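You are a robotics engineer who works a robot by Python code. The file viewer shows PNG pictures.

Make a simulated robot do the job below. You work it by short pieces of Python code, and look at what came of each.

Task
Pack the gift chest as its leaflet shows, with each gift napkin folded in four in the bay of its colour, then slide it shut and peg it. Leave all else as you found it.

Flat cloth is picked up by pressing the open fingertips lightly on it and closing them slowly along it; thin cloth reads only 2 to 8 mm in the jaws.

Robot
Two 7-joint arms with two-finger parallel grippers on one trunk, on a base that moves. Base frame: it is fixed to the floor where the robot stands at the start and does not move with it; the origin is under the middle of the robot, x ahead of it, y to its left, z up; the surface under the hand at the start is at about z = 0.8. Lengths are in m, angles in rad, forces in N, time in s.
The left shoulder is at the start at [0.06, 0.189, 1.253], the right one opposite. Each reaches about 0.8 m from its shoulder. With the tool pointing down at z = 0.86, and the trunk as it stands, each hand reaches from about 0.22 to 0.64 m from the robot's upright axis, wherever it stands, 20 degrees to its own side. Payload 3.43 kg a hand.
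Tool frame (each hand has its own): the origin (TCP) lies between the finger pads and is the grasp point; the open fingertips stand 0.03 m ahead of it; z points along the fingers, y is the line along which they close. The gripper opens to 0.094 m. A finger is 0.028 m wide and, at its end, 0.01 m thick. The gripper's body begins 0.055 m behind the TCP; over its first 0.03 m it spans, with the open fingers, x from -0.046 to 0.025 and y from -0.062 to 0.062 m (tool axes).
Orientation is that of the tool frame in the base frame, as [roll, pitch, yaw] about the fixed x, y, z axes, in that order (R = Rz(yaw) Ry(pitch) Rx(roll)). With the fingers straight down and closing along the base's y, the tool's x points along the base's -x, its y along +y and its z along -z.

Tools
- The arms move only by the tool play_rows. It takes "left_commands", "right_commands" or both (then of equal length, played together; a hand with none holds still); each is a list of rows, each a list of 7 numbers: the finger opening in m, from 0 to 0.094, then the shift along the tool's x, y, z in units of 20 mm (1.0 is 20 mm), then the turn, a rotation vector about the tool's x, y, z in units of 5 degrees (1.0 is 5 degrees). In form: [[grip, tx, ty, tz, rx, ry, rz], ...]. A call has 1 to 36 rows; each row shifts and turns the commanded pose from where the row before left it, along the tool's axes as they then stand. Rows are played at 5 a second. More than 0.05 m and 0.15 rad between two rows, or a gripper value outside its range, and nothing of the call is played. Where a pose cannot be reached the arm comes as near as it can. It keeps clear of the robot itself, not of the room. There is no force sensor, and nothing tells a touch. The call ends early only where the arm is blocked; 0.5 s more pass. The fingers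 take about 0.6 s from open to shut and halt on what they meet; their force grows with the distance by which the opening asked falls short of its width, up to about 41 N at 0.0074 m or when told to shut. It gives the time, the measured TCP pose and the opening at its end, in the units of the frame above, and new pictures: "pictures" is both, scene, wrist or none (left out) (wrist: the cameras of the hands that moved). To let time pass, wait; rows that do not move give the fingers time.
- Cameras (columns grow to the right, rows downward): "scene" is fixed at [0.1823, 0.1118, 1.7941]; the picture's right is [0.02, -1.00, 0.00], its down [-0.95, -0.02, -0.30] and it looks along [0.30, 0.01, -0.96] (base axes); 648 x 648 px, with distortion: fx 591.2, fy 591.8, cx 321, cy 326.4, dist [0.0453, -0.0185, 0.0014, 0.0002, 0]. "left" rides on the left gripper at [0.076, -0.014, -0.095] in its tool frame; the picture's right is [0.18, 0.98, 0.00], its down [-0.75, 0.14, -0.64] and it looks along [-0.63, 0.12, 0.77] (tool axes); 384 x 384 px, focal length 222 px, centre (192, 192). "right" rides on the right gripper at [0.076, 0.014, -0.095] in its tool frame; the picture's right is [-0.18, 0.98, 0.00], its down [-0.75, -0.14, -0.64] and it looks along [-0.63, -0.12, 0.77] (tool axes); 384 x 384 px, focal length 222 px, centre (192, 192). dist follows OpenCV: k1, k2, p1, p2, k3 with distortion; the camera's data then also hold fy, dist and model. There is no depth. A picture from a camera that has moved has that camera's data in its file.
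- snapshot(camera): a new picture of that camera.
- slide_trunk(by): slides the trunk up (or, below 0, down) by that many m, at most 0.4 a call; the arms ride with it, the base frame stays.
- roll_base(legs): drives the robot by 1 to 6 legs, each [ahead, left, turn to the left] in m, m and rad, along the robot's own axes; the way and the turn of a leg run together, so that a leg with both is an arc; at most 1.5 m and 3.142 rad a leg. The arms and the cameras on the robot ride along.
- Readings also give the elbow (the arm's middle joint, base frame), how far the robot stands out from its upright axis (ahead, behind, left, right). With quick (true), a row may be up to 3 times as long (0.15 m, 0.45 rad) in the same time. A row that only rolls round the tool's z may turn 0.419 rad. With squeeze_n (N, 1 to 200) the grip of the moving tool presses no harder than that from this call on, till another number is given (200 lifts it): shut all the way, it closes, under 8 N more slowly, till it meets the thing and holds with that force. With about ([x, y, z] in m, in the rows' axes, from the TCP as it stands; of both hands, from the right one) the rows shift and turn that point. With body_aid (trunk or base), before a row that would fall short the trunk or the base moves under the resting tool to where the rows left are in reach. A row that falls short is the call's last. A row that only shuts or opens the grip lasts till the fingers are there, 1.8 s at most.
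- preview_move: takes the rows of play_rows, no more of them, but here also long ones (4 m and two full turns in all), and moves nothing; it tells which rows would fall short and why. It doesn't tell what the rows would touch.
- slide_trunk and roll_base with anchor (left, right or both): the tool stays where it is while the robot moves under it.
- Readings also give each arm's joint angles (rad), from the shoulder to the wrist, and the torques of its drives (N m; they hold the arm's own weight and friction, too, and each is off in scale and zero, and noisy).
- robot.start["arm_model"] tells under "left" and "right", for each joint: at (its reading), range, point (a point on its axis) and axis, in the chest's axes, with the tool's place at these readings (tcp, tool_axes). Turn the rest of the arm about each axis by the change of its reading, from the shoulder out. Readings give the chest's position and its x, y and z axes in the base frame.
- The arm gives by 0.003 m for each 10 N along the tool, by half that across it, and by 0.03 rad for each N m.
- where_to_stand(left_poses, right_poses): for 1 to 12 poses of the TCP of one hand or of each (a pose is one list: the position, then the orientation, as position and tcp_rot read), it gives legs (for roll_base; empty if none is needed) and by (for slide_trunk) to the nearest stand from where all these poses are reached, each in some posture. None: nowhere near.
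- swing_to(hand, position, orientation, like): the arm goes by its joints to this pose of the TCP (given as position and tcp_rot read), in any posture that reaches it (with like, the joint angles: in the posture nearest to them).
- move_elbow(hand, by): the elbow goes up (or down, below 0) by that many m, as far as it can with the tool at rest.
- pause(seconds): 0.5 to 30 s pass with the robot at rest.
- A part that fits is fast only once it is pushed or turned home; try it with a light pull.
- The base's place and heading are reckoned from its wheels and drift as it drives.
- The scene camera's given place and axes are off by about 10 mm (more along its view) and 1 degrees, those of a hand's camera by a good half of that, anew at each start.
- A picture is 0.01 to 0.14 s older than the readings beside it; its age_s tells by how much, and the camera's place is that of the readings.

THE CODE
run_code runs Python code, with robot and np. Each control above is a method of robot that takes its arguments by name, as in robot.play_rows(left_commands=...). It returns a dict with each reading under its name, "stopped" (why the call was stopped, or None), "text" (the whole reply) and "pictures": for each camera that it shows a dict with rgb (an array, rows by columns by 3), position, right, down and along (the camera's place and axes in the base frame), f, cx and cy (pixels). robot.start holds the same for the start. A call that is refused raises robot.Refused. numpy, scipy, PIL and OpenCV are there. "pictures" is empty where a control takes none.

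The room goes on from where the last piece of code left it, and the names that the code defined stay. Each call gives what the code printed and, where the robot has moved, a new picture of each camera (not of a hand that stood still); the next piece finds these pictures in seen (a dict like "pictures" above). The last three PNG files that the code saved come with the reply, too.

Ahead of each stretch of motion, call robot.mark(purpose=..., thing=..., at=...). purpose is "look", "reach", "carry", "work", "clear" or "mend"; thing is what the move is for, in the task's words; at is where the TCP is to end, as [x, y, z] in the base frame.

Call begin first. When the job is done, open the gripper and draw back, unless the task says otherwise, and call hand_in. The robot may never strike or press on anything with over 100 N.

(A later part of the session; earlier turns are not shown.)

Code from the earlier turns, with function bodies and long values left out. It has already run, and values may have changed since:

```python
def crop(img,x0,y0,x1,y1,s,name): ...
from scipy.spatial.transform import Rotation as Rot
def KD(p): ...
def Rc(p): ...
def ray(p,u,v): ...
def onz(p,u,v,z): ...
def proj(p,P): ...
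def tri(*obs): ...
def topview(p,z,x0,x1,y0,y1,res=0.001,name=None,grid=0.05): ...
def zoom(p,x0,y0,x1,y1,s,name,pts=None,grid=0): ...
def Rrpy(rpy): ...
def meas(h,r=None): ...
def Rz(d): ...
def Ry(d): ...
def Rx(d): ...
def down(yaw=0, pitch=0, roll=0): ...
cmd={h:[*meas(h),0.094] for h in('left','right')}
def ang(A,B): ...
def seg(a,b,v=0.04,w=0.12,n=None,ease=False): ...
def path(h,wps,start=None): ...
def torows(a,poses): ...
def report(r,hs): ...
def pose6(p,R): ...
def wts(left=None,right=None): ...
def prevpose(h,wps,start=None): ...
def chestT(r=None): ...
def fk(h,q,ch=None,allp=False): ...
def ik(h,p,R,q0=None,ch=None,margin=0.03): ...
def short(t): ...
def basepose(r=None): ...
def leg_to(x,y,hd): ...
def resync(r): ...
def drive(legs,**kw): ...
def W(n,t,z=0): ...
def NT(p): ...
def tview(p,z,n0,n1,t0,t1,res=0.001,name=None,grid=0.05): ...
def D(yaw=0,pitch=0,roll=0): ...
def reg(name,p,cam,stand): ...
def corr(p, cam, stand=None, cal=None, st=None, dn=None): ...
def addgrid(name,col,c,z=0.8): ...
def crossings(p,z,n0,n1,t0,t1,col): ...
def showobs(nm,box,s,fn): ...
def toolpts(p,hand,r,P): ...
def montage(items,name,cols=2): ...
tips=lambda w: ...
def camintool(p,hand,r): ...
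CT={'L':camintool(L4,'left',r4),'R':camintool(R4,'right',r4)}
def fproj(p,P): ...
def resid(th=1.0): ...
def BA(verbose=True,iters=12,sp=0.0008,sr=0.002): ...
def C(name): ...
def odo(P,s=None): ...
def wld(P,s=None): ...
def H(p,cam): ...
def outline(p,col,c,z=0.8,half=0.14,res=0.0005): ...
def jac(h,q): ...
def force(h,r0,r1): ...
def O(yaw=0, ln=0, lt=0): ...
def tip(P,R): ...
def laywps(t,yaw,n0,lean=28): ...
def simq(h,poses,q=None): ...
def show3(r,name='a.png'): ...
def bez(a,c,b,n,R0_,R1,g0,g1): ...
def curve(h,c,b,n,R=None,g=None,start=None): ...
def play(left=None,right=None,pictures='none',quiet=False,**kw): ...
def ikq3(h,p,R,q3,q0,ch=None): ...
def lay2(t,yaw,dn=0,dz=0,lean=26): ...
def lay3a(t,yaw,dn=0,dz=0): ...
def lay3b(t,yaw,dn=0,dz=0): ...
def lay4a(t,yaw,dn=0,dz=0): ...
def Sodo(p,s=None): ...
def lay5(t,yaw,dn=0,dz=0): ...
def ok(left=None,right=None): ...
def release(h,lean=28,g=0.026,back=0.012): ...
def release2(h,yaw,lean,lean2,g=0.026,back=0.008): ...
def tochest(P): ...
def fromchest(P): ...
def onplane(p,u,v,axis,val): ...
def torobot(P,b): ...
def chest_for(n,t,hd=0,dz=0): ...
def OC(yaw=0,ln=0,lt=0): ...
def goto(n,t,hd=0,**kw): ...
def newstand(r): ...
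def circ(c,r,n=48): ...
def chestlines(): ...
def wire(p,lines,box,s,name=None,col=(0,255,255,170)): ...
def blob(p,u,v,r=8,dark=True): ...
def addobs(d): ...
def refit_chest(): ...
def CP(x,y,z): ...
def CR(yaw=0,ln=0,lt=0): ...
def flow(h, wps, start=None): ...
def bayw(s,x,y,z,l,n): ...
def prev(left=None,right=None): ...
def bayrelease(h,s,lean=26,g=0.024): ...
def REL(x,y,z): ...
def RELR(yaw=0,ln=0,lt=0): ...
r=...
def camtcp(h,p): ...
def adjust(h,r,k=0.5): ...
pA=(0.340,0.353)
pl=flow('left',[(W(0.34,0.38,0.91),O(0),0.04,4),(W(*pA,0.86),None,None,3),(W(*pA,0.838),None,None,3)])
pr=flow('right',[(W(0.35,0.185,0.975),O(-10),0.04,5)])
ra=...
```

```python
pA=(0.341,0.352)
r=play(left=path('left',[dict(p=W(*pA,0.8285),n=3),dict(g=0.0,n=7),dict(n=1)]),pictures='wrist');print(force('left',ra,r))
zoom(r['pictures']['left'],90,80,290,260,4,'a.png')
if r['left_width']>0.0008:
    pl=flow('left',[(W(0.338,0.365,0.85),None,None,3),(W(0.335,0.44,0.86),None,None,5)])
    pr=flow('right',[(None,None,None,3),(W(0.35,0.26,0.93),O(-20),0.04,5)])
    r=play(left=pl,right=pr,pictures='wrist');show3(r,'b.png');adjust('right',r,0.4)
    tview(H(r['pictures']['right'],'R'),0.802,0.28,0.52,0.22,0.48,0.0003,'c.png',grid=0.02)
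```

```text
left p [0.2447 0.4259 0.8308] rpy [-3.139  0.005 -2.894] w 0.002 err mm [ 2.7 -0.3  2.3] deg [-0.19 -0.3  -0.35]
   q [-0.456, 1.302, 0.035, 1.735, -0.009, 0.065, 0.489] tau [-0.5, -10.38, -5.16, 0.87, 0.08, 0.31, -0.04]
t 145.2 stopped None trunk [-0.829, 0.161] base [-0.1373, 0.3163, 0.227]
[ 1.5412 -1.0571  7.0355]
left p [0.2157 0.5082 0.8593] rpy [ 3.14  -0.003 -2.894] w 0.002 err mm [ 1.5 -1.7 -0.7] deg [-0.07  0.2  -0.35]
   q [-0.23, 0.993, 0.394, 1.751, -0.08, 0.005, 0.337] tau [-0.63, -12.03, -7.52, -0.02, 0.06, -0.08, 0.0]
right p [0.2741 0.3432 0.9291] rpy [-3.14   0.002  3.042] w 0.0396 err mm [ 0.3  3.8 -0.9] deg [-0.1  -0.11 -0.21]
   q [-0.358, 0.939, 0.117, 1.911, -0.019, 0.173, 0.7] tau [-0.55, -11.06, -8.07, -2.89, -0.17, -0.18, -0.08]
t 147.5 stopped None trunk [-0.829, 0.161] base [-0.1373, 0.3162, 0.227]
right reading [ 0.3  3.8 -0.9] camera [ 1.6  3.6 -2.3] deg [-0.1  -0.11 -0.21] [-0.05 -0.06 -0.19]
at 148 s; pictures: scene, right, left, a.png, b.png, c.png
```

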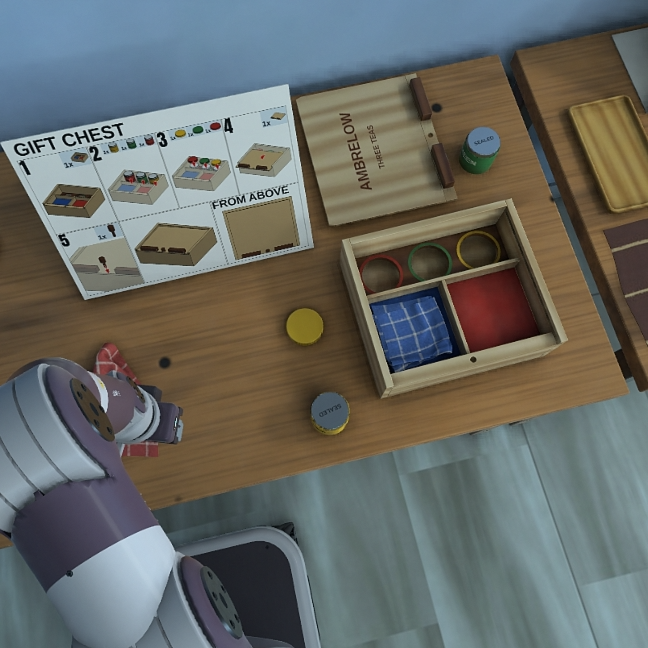

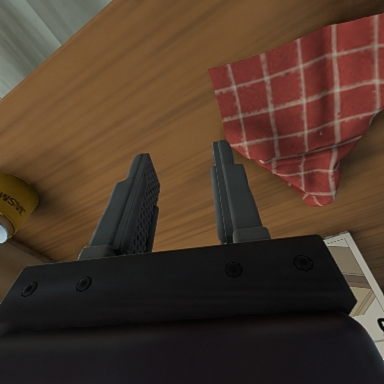

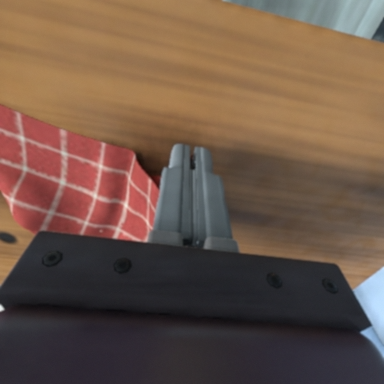

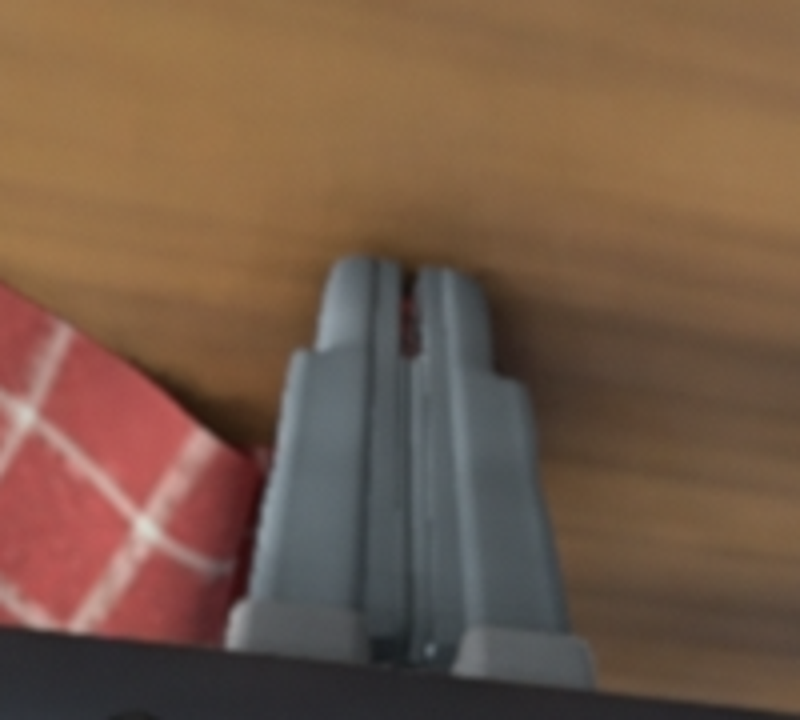

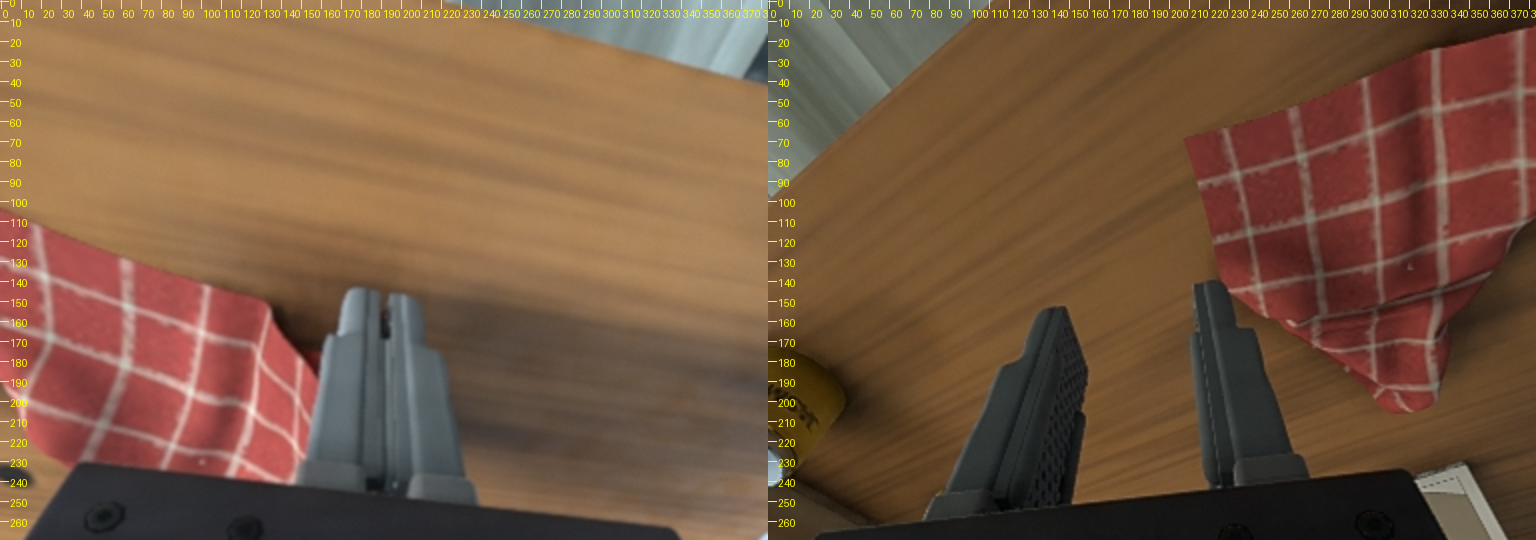

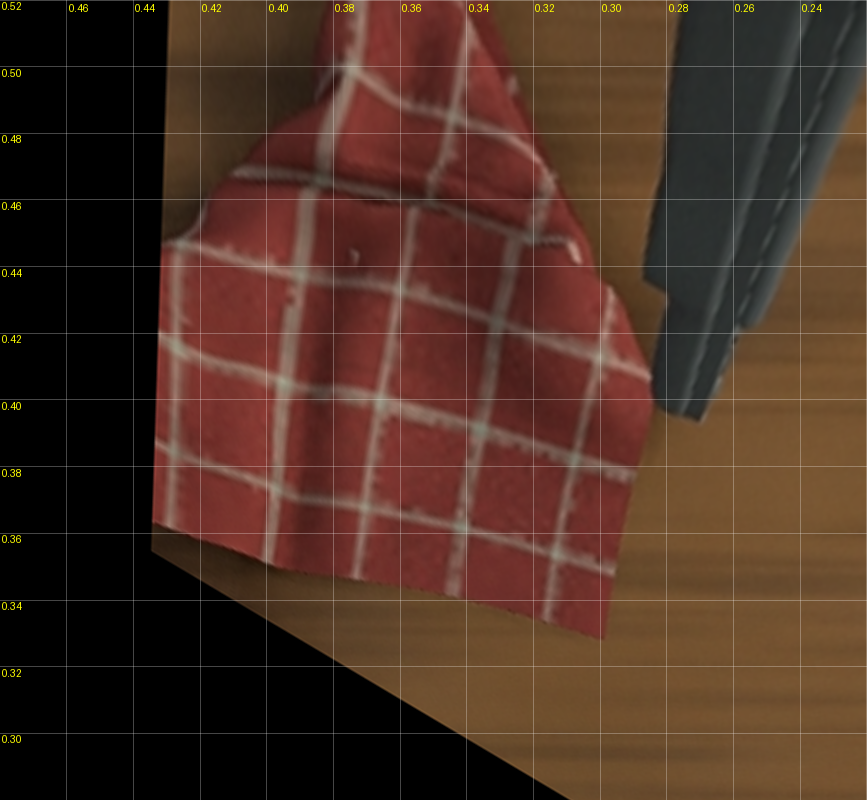

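```python
pl=flow('left',[(W(0.335,0.49,0.87),O(-35),None,6)])
pr=flow('right',[(W(0.335,0.29,0.90),O(20),0.042,6),(W(0.337,0.31,0.86),O(40),0.042,4)])
if ok(pl,pr):
    r=play(left=pl,right=pr,pictures='wrist');show3(r,'b.png');adjust('right',r,0.5)
    tview(H(r['pictures']['right'],'R'),0.802,0.28,0.46,0.26,0.48,0.00025,'c.png',grid=0.02)
```

```text
every row is in reach
left p [0.2041 0.5574 0.8692] rpy [-3.14  -0.002  2.784] w 0.002 err mm [ 2.5 -0.9 -0.8] deg [-0.05  0.14  0.01]
   q [-0.08, 0.901, 0.478, 1.763, -0.431, 0.0, -0.07] tau [-0.65, -12.5, -7.02, -0.22, -0.01, -0.09, -0.04]
right p [0.2471 0.382  0.8599] rpy [ 3.139  0.001 -2.191] w 0.0415 err mm [-1.5 -2.5 -0.1] deg [ 0.13  0.09 -0.03]
   q [-0.483, 1.14, 0.134, 1.773, 0.017, 0.091, -0.262] tau [-0.72, -11.36, -7.81, -2.26, -0.15, -0.16, -0.09]
t 150.7 stopped None trunk [-0.825, 0.165] base [-0.1373, 0.3163, 0.227]
right reading [-1.5 -2.5 -0.1] camera [-1.2 -2.2 -1.3] deg [ 0.13  0.09 -0.03] [-0.    0.06 -0.05]
at 151 s; pictures: scene, right, left, b.png, c.png
```

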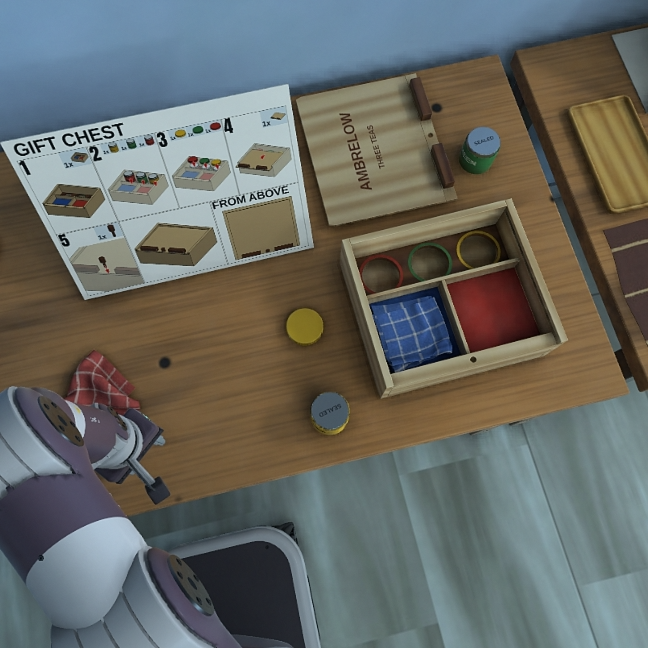

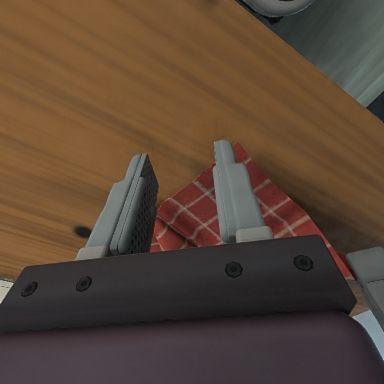

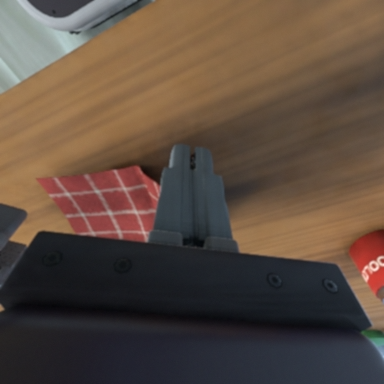

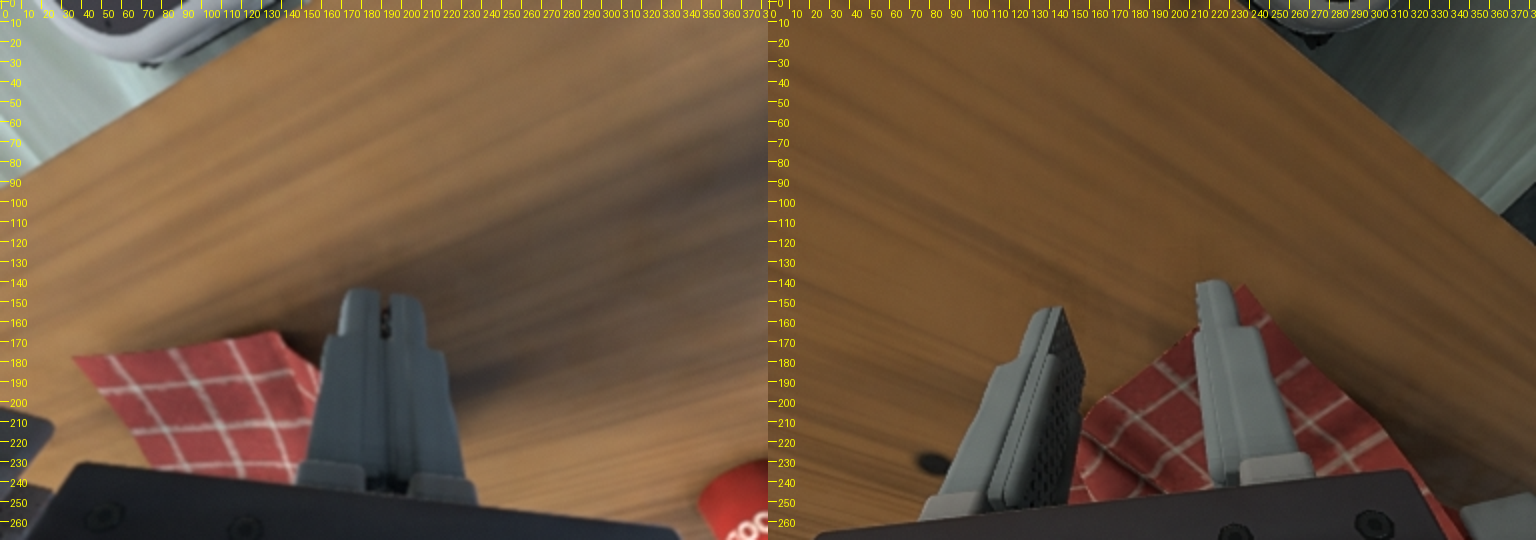

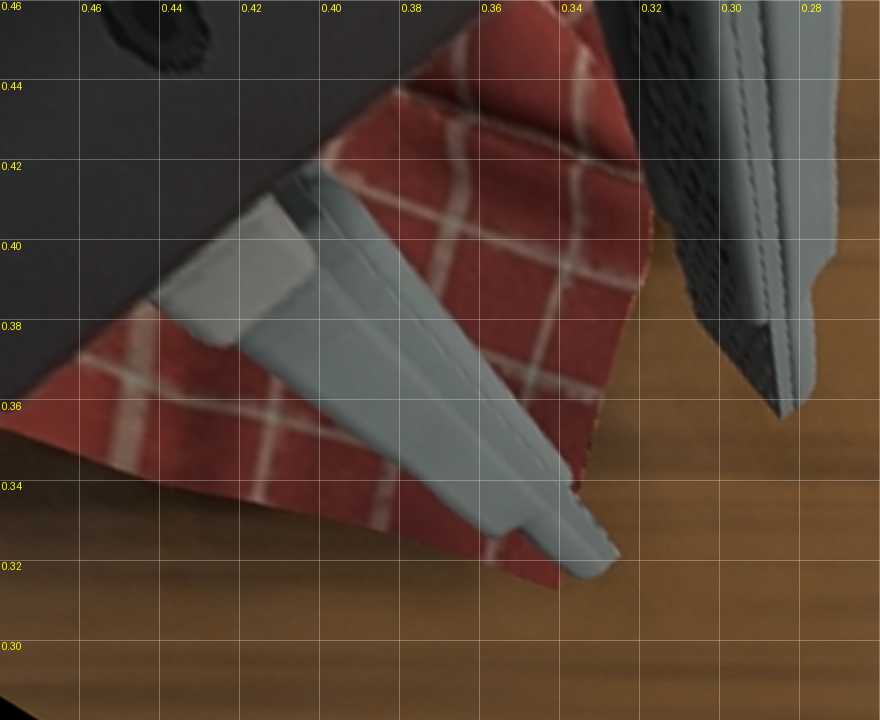

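```python
pD=(0.3275,0.348)
RLq=O(-35,0,-20)
pl=flow('left',[(tip(W(0.335,0.49,0.84),RLq),RLq,None,4)])
pr=flow('right',[(W(0.332,0.33,0.858),O(33),0.04,3),(W(*pD,0.848),O(30),None,2),(W(*pD,0.837),None,None,2)])
if ok(pl,pr):
    ra=play(left=pl,right=pr,pictures='wrist');adjust('right',ra,0.5);show3(ra,'b.png')
    tview(H(ra['pictures']['right'],'R'),0.802,0.28,0.40,0.29,0.43,0.0002,'c.png',grid=0.02)
```

```text
every row is in reach
left p [0.2019 0.5673 0.8682] rpy [-2.851  0.201  2.807] w 0.0019 err mm [ 2.8 -0.9  0. ] deg [-0.11 -0.18 -0.34]
   q [0.169, 1.278, -0.143, 2.086, -1.489, -0.349, 0.719] tau [-0.77, -13.24, -6.46, 0.6, -0.04, -0.54, -0.03]
right p [0.2314 0.419  0.8368] rpy [-3.14   0.    -2.365] w 0.0402 err mm [ 1.5  0.1 -0.2] deg [-0.07 -0.06 -0.  ]
   q [-0.586, 1.225, 0.127, 1.669, -0.023, 0.119, 0.056] tau [-1.08, -11.61, -8.17, -2.67, -0.16, -0.08, -0.08]
t 153.2 stopped None trunk [-0.825, 0.165] base [-0.1373, 0.3163, 0.227]
right reading [ 1.5  0.1 -0.2] camera [ 0.5 -0.5 -0.8] deg [-0.07 -0.06 -0.  ] [-0.11 -0.08 -0.1 ]
at 153 s; pictures: scene, right, left, b.png, c.png
```

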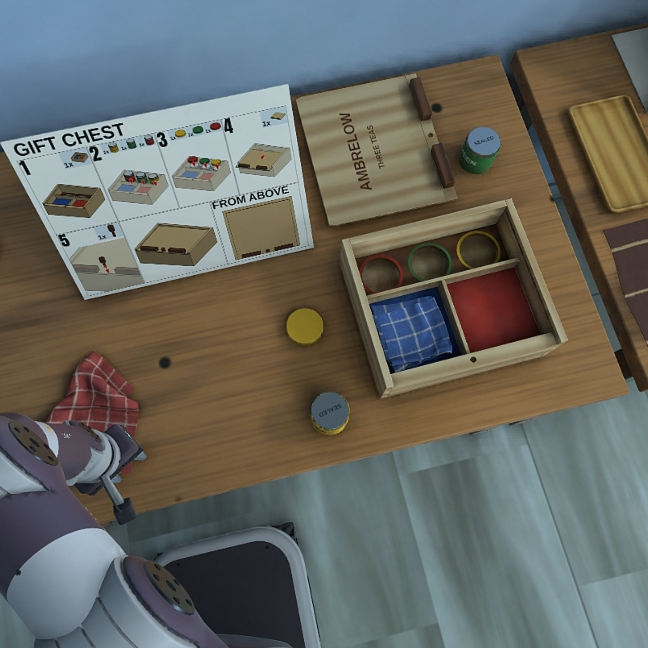

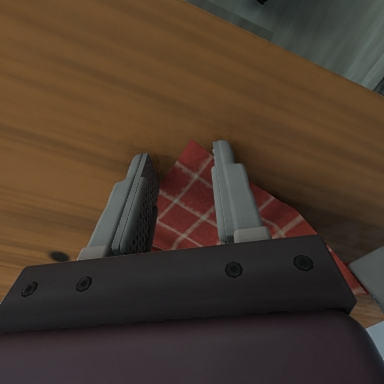

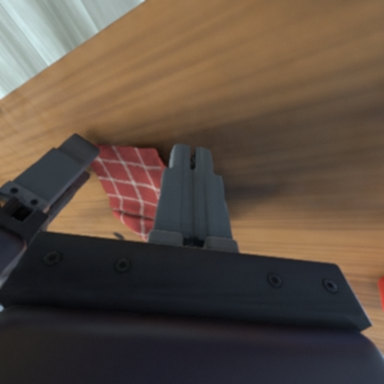

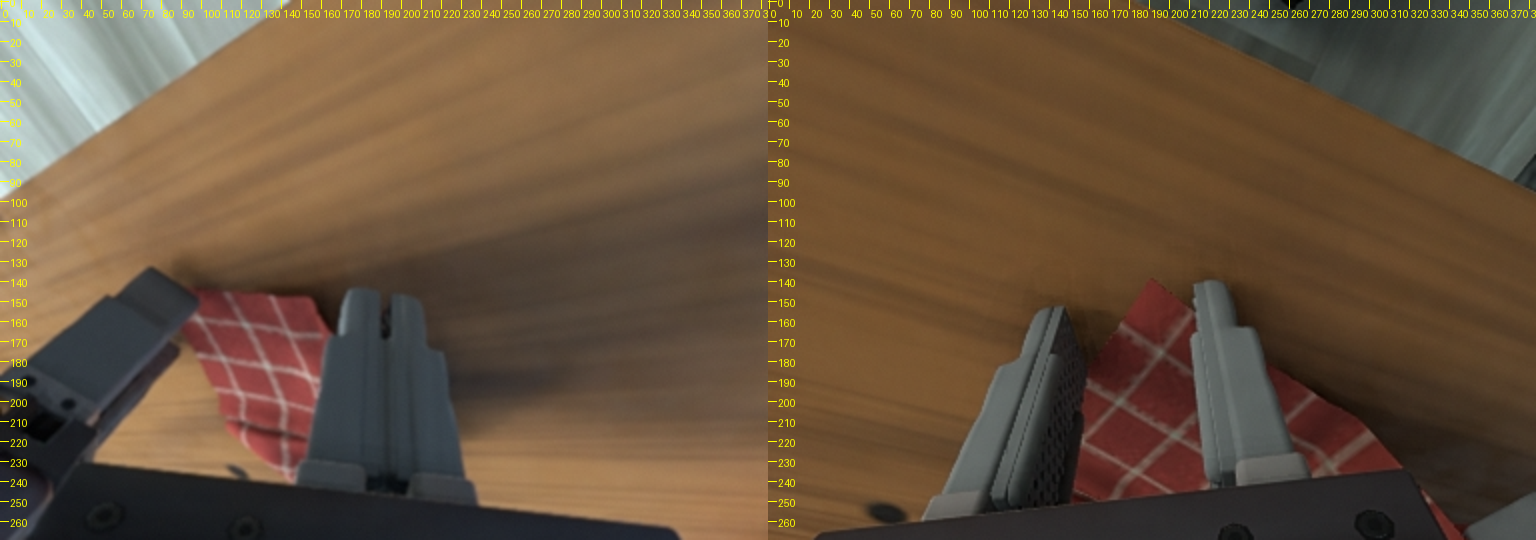

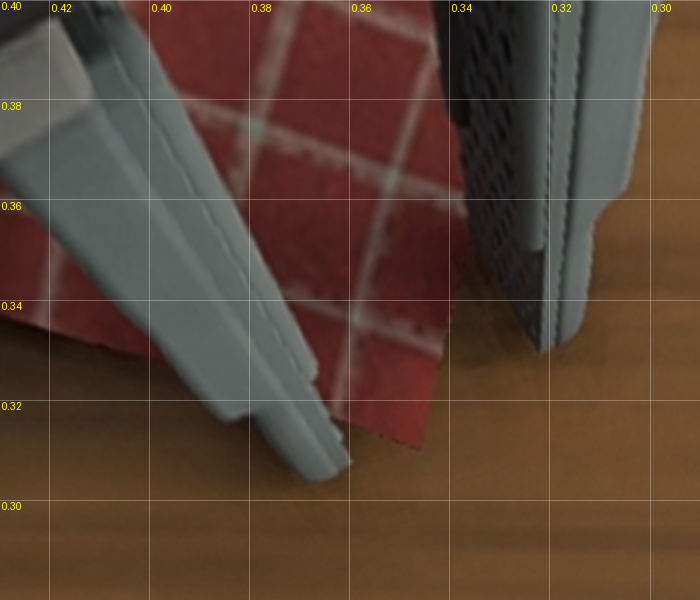

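```python
pD=(0.324,0.353)
r=play(right=path('right',[dict(p=W(*pD,0.834),n=1),dict(p=W(*pD,0.8282),n=2),dict(g=0.0,n=7),dict(n=1)]),pictures='wrist');print(force('right',ra,r))
zoom(r['pictures']['right'],80,80,280,260,4,'a.png')
```

```text
right p [0.2246 0.4244 0.8313] rpy [-3.138  0.007 -2.366] w 0.0017 err mm [-0.7  1.5  3.1] deg [ 0.18 -0.39 -0.04]
   q [-0.607, 1.239, 0.129, 1.658, -0.049, 0.105, 0.105] tau [-1.01, -9.7, -6.58, -2.37, -0.18, -0.12, -0.07]
t 157.1 stopped None trunk [-0.825, 0.165] base [-0.1373, 0.3162, 0.227]
[-0.2556  0.0824  5.7455]
at 157 s; pictures: scene, right, a.png
```

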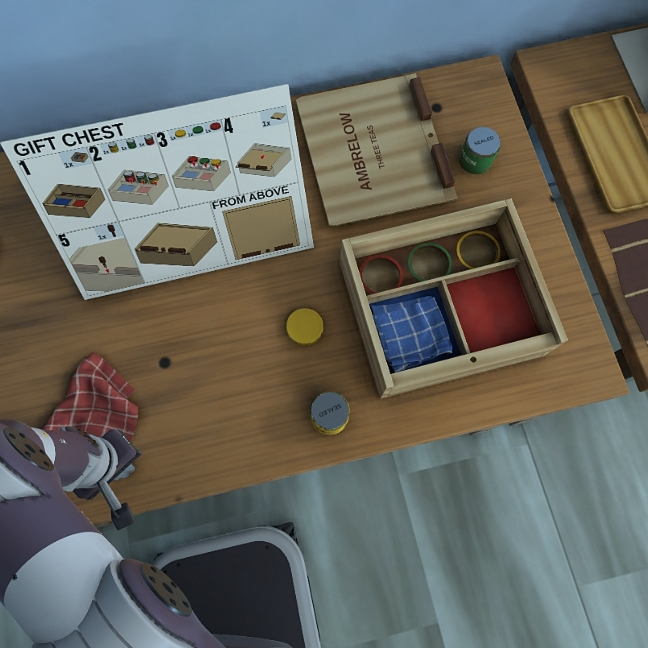

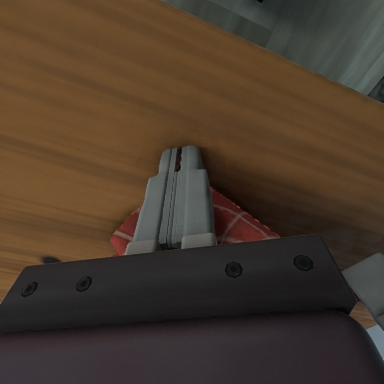

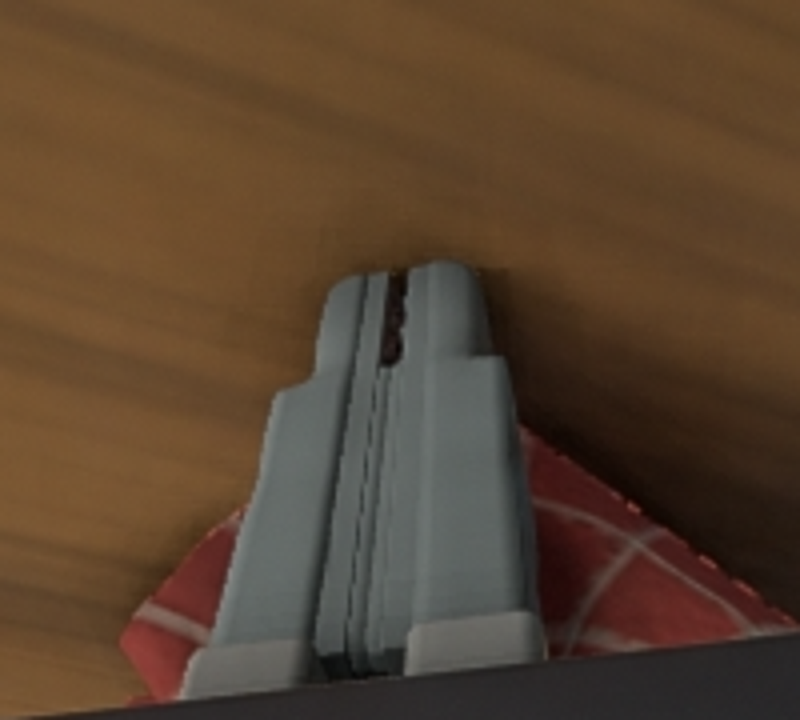

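```python
pl=flow('left',[(W(0.325,0.495,0.865),O(-38),None,4),(W(0.35,0.47,0.96),O(-45),None,6),(W(0.37,0.422,1.085),None,None,7)])
pr=flow('right',[(W(0.32,0.33,0.86),O(36),None,4),(W(0.35,0.293,0.96),O(45),None,6),(W(0.37,0.238,1.085),None,None,7)])
if ok(pl,pr):
    robot.mark(purpose='mend',thing='red gift napkin',at=list(pl[-1][0]))
    r=play(left=pl,right=pr,pictures='both');show3(r,'b.png')
    zoom(r['pictures']['scene'],40,320,240,520,5,'a.png',grid=20)
```

```text
every row is in reach
left p [0.2541 0.4968 1.0851] rpy [-3.137  0.008  2.603] w 0.0018 err mm [ 1.5 -4.4  0.1] deg [-0.46 -0.26 -0.36]
   q [-0.257, 0.599, -0.066, 2.07, 0.016, 0.534, -0.518] tau [3.34, -10.37, -7.46, -1.9, -0.86, 0.45, 0.02]
right p [0.2972 0.3237 1.0846] rpy [ 3.138  0.014 -2.103] w 0.0017 err mm [-1.4  0.6 -0.4] deg [ 0.8  -0.23  0.01]
   q [-0.274, 0.571, 0.005, 2.014, 0.019, 0.541, -0.56] tau [1.45, -8.47, -7.49, -3.66, -1.25, 0.49, 0.0]
t 161.0 stopped None trunk [-0.825, 0.165] base [-0.1373, 0.3162, 0.227]
at 161 s; pictures: scene, right, left, b.png, a.png
```

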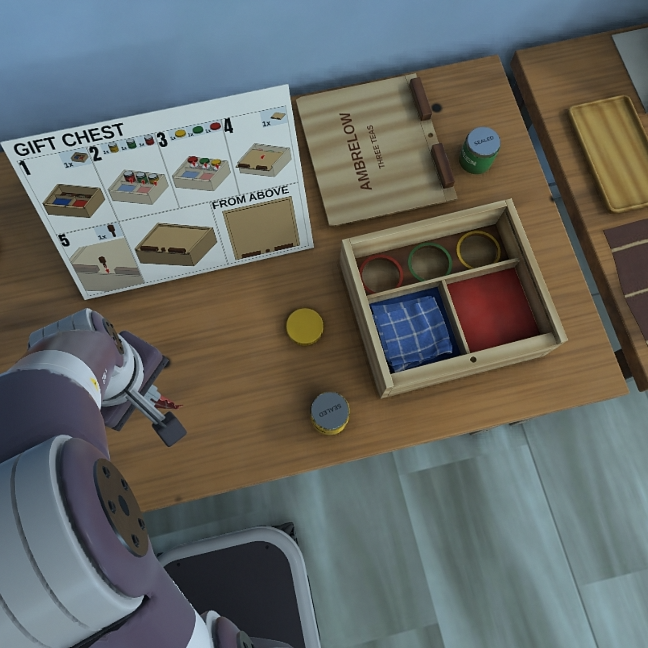

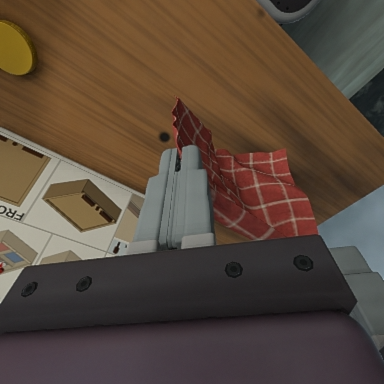

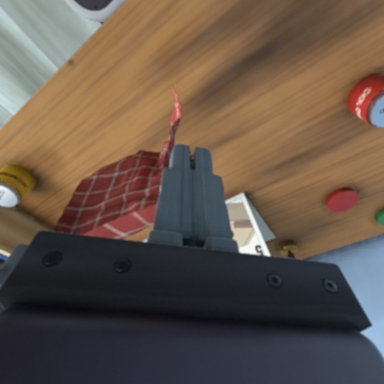

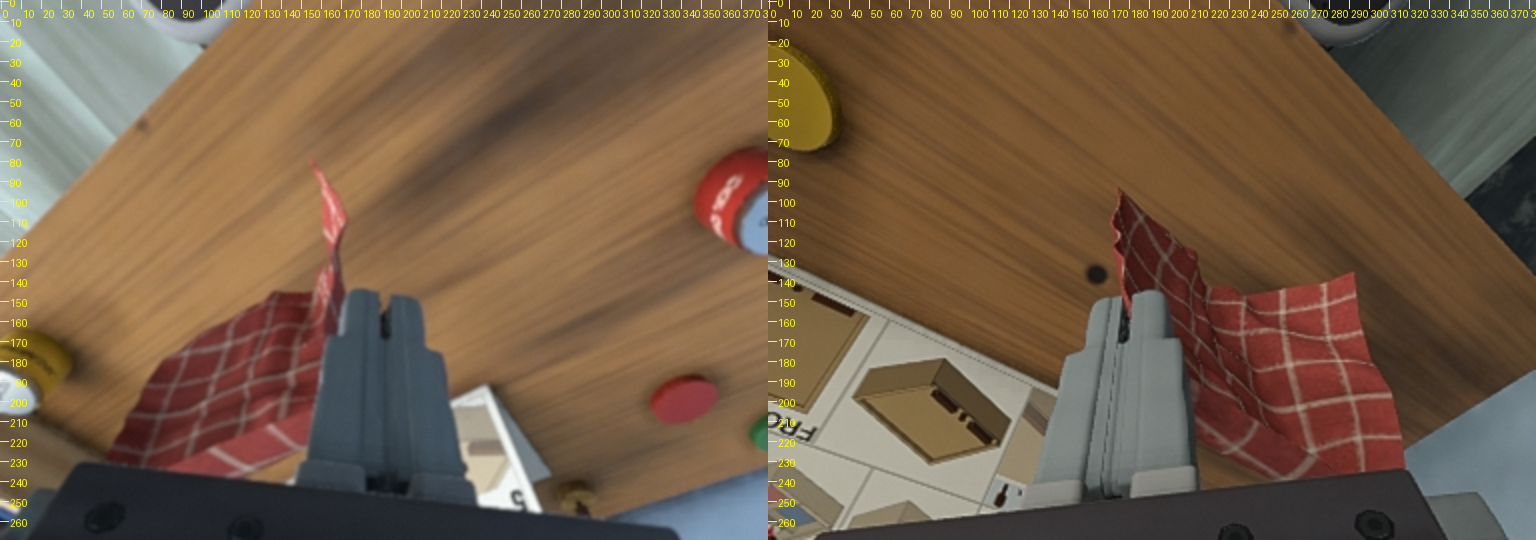

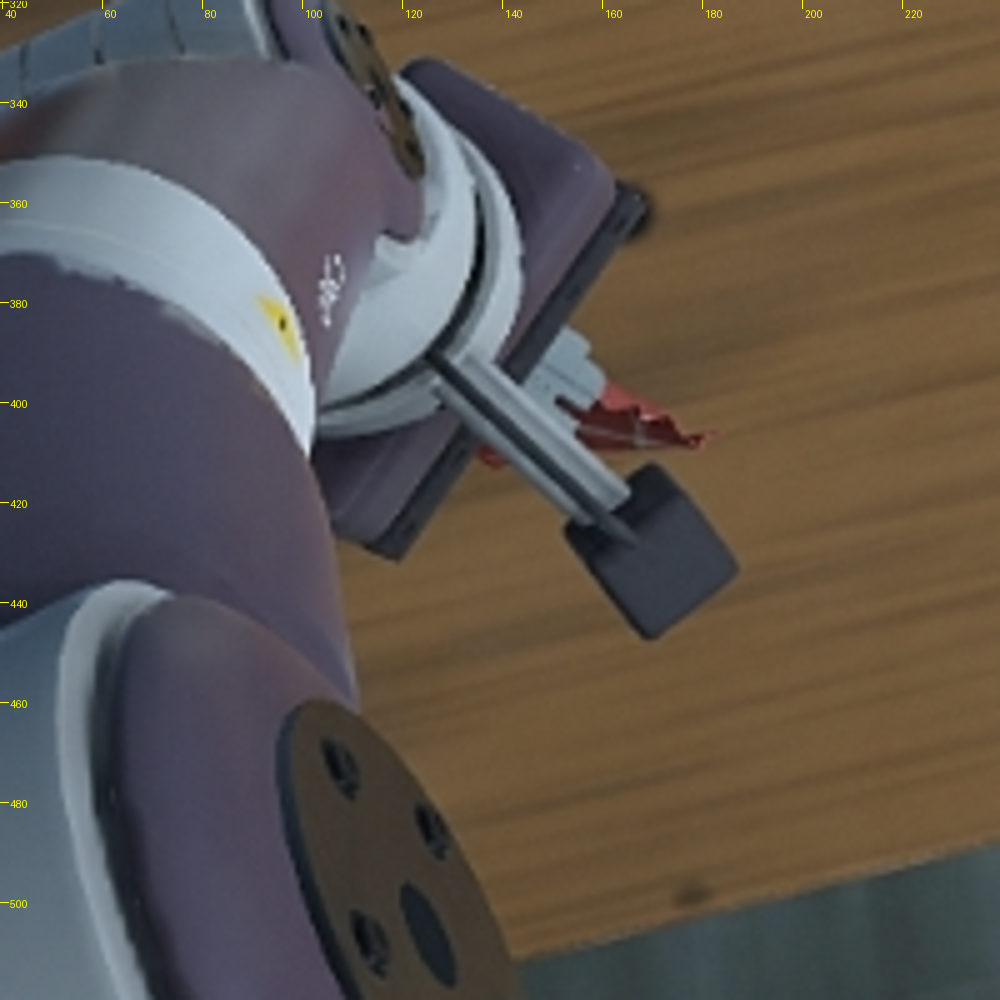

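```python
pL=H(r['pictures']['left'],'L');pR=H(r['pictures']['right'],'R')
print(NT(tri((pL,156,80),(pR,293,135))[0]),NT(tri((pL,81,180),(pR,176,93))[0]))
tc=0.33;hs=0.088
def both(wps):
    return (flow('left',[(W(n,tc+hs,z+0.03),R and O(-45,R) or None,None,k) for n,z,R,k in wps]),flow('right',[(W(n,tc-hs,z+0.03),R and O(45,R) or None,None,k) for n,z,R,k in wps]))
pl,pr=both([(0.30,1.05,0,3),(0.215,1.02,0,4),(0.205,0.965,0,3),(0.27,0.93,0,4),(0.38,0.90,0,6),(0.46,0.88,0,5)])
ok(pl,pr);
```

```text
[0.3327 0.3921 0.8924] [0.3689 0.2252 0.9241]
left hand would fall short: row 10 (row 10: the arm would meet the robot's body; short by 0.003 m and 0.0 rad; another posture of the arm reaches the last pose; with body_aid the robot looks for a place from which the rows are in reach)
at 164 s; pictures: scene
```

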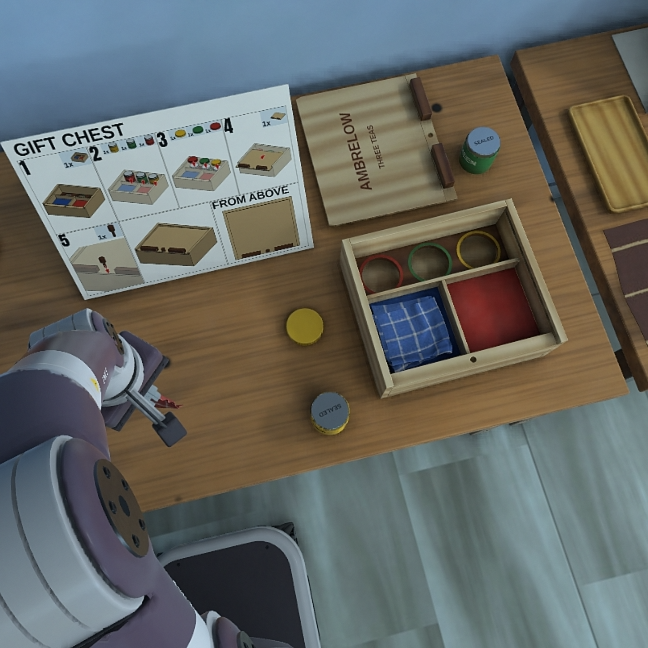

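```python
pS=Sodo(r['pictures']['scene'])
for o in([(pL,156,80),(pR,293,135)],[(pL,81,180),(pR,176,93)],[(pS,183,406),(pR,176,93)],[(pS,180,408),(pR,176,93)],[(pS,183,406),(pL,81,180)]):
    P,e=tri(*o);print(NT(P),e)
montage([(pR,(160,80,330,250),5,None),(pL,(40,70,210,240),5,None)],'a.png')
zoom(pS,140,380,200,430,14,'b.png',grid=10)
```

```text
[0.3327 0.3921 0.8924] [0.0018, 0.0018]
[0.3689 0.2252 0.9241] [0.0018, 0.0018]
[0.3784 0.2296 0.8834] [0.0, 0.0]
[0.3662 0.2251 0.9297] [0.0009, 0.0009]
[0.3709 0.2224 0.9217] [0.0005, 0.0005]
at 164 s; pictures: a.png, b.png
```

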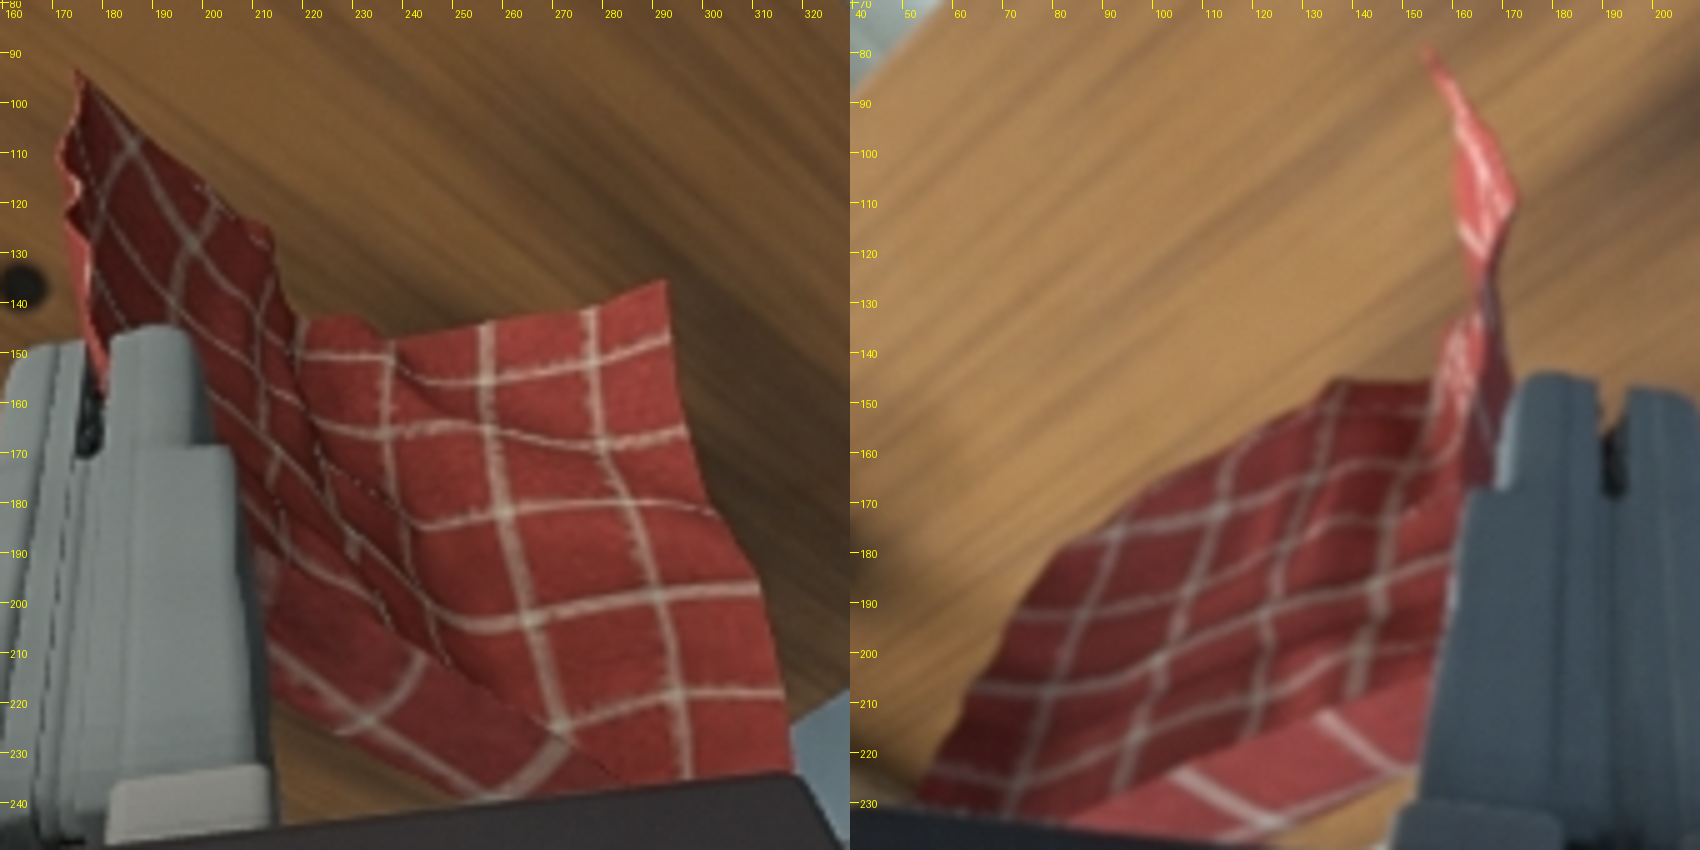

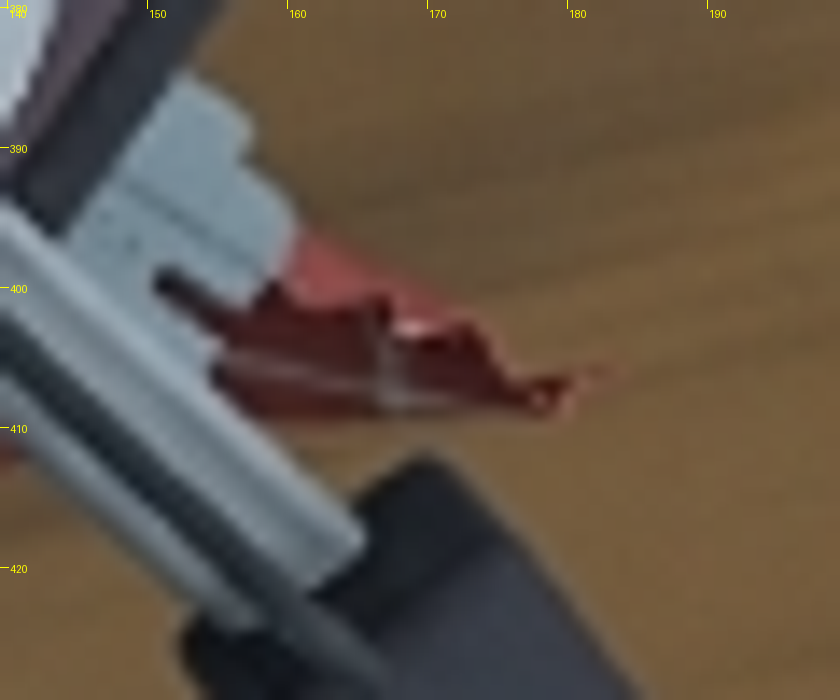

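```python
pl,pr=both([(0.30,1.035,0,3),(0.225,0.99,0,4),(0.213,0.925,0,4),(0.27,0.895,0,4),(0.37,0.875,0,6),(0.455,0.86,0,5)])
if ok(pl,pr):
    robot.mark(purpose='work',thing='red gift napkin (first fold again)',at=list(pl[-1][0]))
    r=play(left=pl,right=pr,pictures='both');show3(r,'b.png')
    zoom(r['pictures']['scene'],40,320,240,520,5,'a.png',grid=20)
```

```text
every row is in reach
left p [0.3392 0.5144 0.8899] rpy [-3.14   0.003  2.606] w 0.0017 err mm [ 3.4 -4.2 -0.1] deg [-0.17 -0.1  -0.19]
   q [-0.213, 1.089, 0.258, 1.346, 0.005, 0.443, -0.55] tau [-0.06, -15.21, -8.95, -1.83, -0.21, -0.06, 0.01]
right p [0.3812 0.3486 0.8936] rpy [-3.141  0.005 -2.102] w 0.0017 err mm [1.3 0.4 3.6] deg [ 0.23 -0.17  0.06]
   q [-0.239, 1.26, -0.087, 1.525, 0.002, 0.436, -0.579] tau [-0.65, -12.52, -9.77, -3.94, -0.45, -0.04, -0.02]
t 169.3 stopped None trunk [-0.825, 0.165] base [-0.1373, 0.3163, 0.227]
at 169 s; pictures: scene, right, left, b.png, a.png
```

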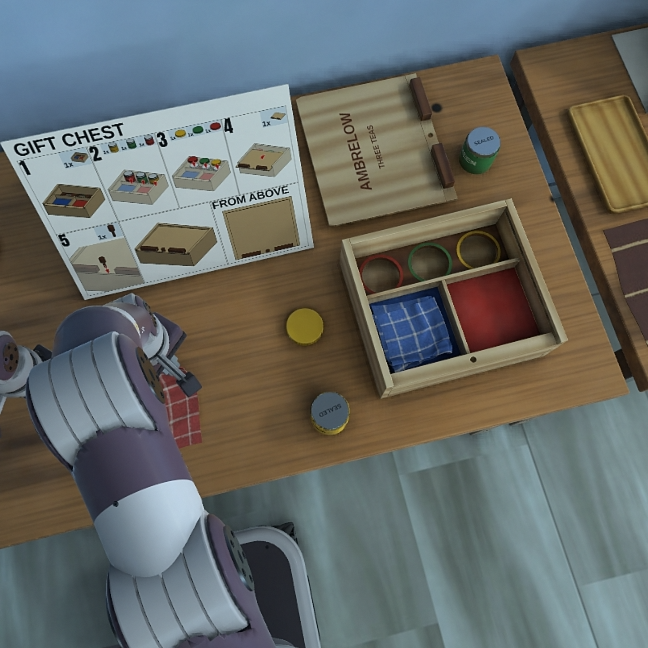

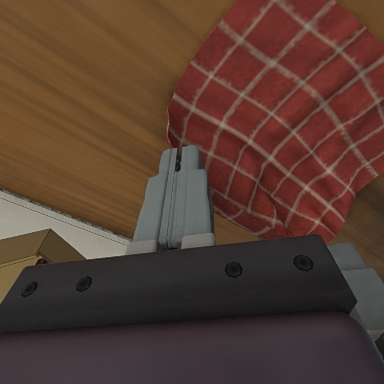

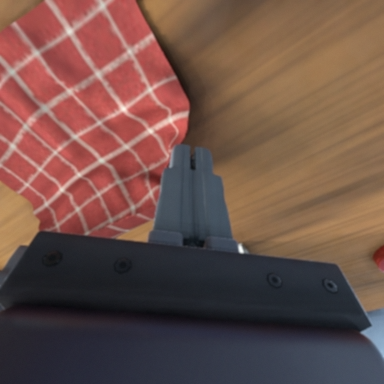

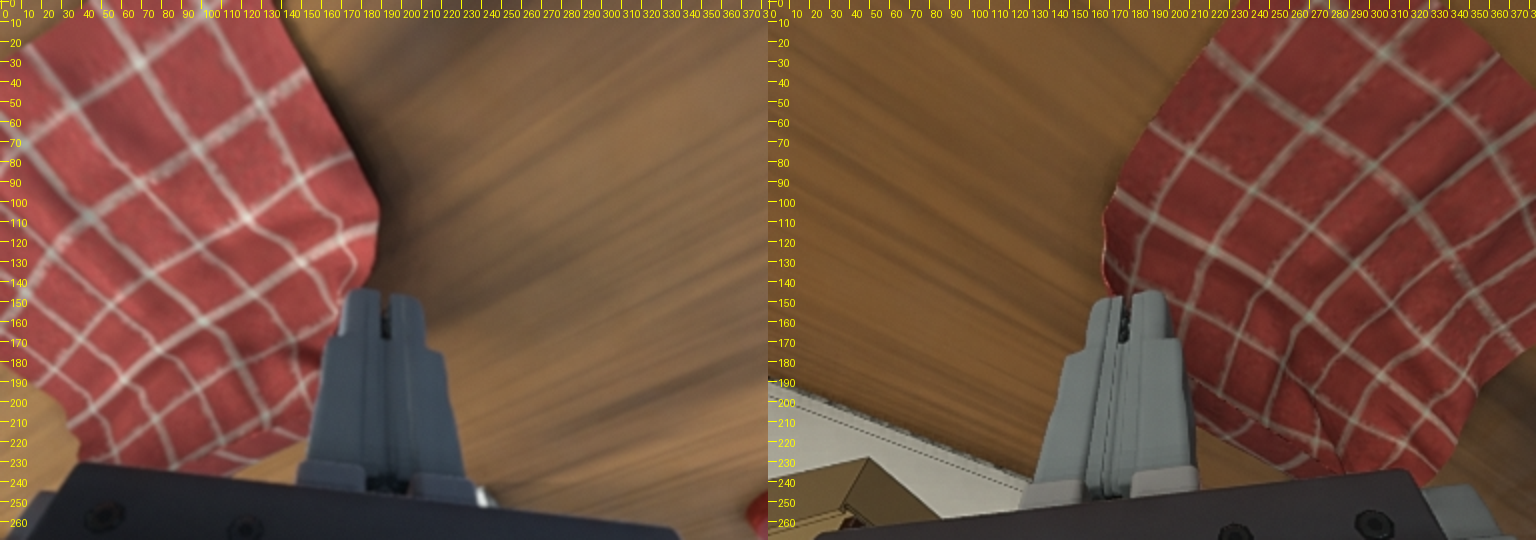

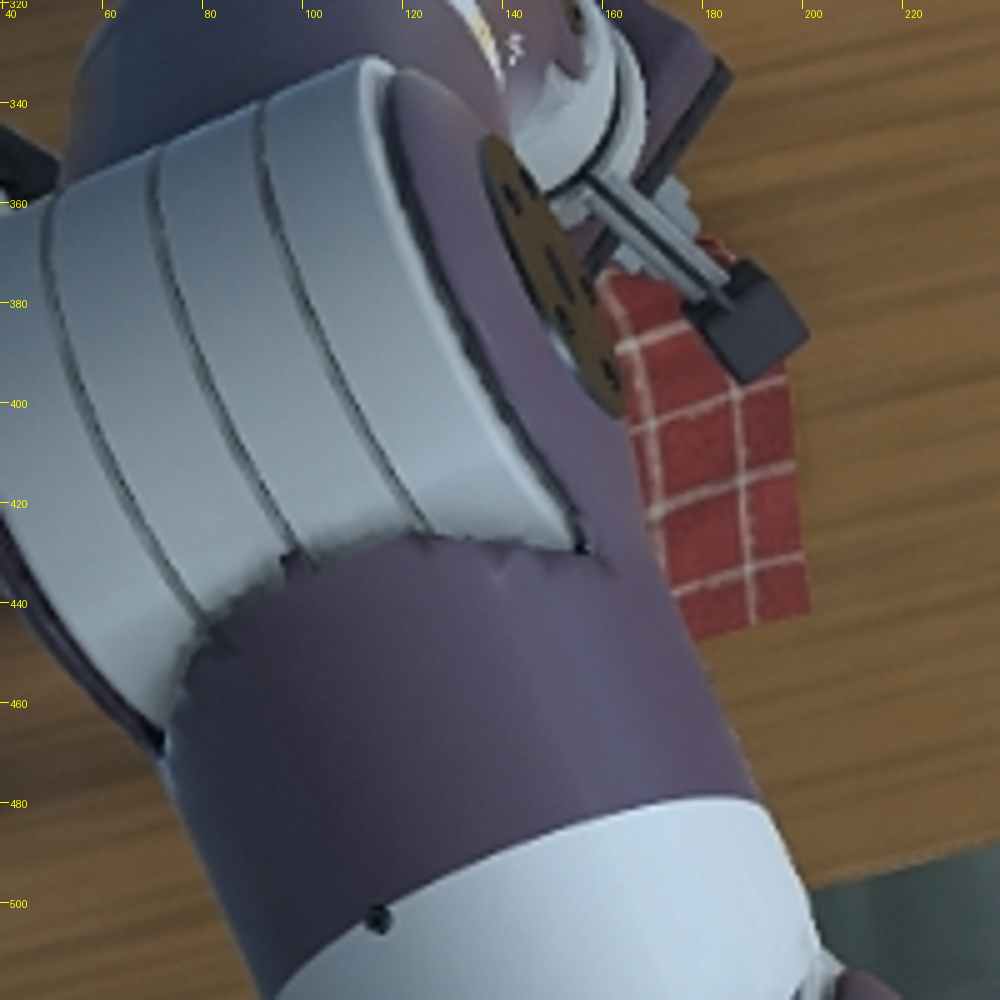

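```python
adjust('left',r,0.0);adjust('right',r,0.0)
pl,pr=both([(0.42,0.872,0,3),(0.37,0.855,0,4)])
if ok(pl,pr):
    r=play(left=pl,right=pr,pictures='both');show3(r,'b.png')
    tview(H(r['pictures']['left'],'L'),0.801,0.28,0.48,0.19,0.47,0.0003,'a.png',grid=0.02)
    tview(H(r['pictures']['right'],'R'),0.801,0.28,0.48,0.19,0.47,0.0003,'c.png',grid=0.02)
    adjust('left',r,0.0);adjust('right',r,0.0)
```

```text
left reading [ 3.4 -4.2 -0.1] camera [ 1.4 -3.2  2. ] deg [-0.17 -0.1  -0.19] [ 0.01 -0.17 -0.07]
right reading [1.3 0.4 3.6] camera [0.8 0.8 1.6] deg [ 0.23 -0.17  0.06] [ 0.11 -0.08  0.17]
every row is in reach
left p [0.2541 0.4952 0.8852] rpy [-3.14   0.003  2.606] w 0.0021 err mm [ 0.5 -2.1  0.2] deg [-0.17 -0.1  -0.19]
   q [-0.267, 0.911, 0.424, 1.634, 0.016, 0.169, -0.51] tau [0.7, -13.21, -7.57, -0.32, -0.03, 0.09, -0.03]
right p [0.2966 0.3247 0.8862] rpy [ 3.141  0.006 -2.1  ] w 0.0017 err mm [-1.  -2.2  1.2] deg [ 0.31 -0.14  0.18]
   q [-0.283, 1.101, 0.054, 1.843, 0.017, 0.136, -0.553] tau [0.39, -11.15, -7.29, -1.88, -0.27, 0.07, -0.09]
t 171.2 stopped None trunk [-0.825, 0.165] base [-0.1373, 0.3163, 0.227]
left reading [ 0.5 -2.1  0.2] camera [ 0.7 -3.1 -0.2] deg [-0.17 -0.1  -0.19] [-0.14 -0.3  -0.12]
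right reading [-1.  -2.2  1.2] camera [-0.7 -1.  -0.2] deg [ 0.31 -0.14  0.18] [ 0.21 -0.15  0.06]
at 171 s; pictures: scene, right, left, b.png, a.png, c.png
```

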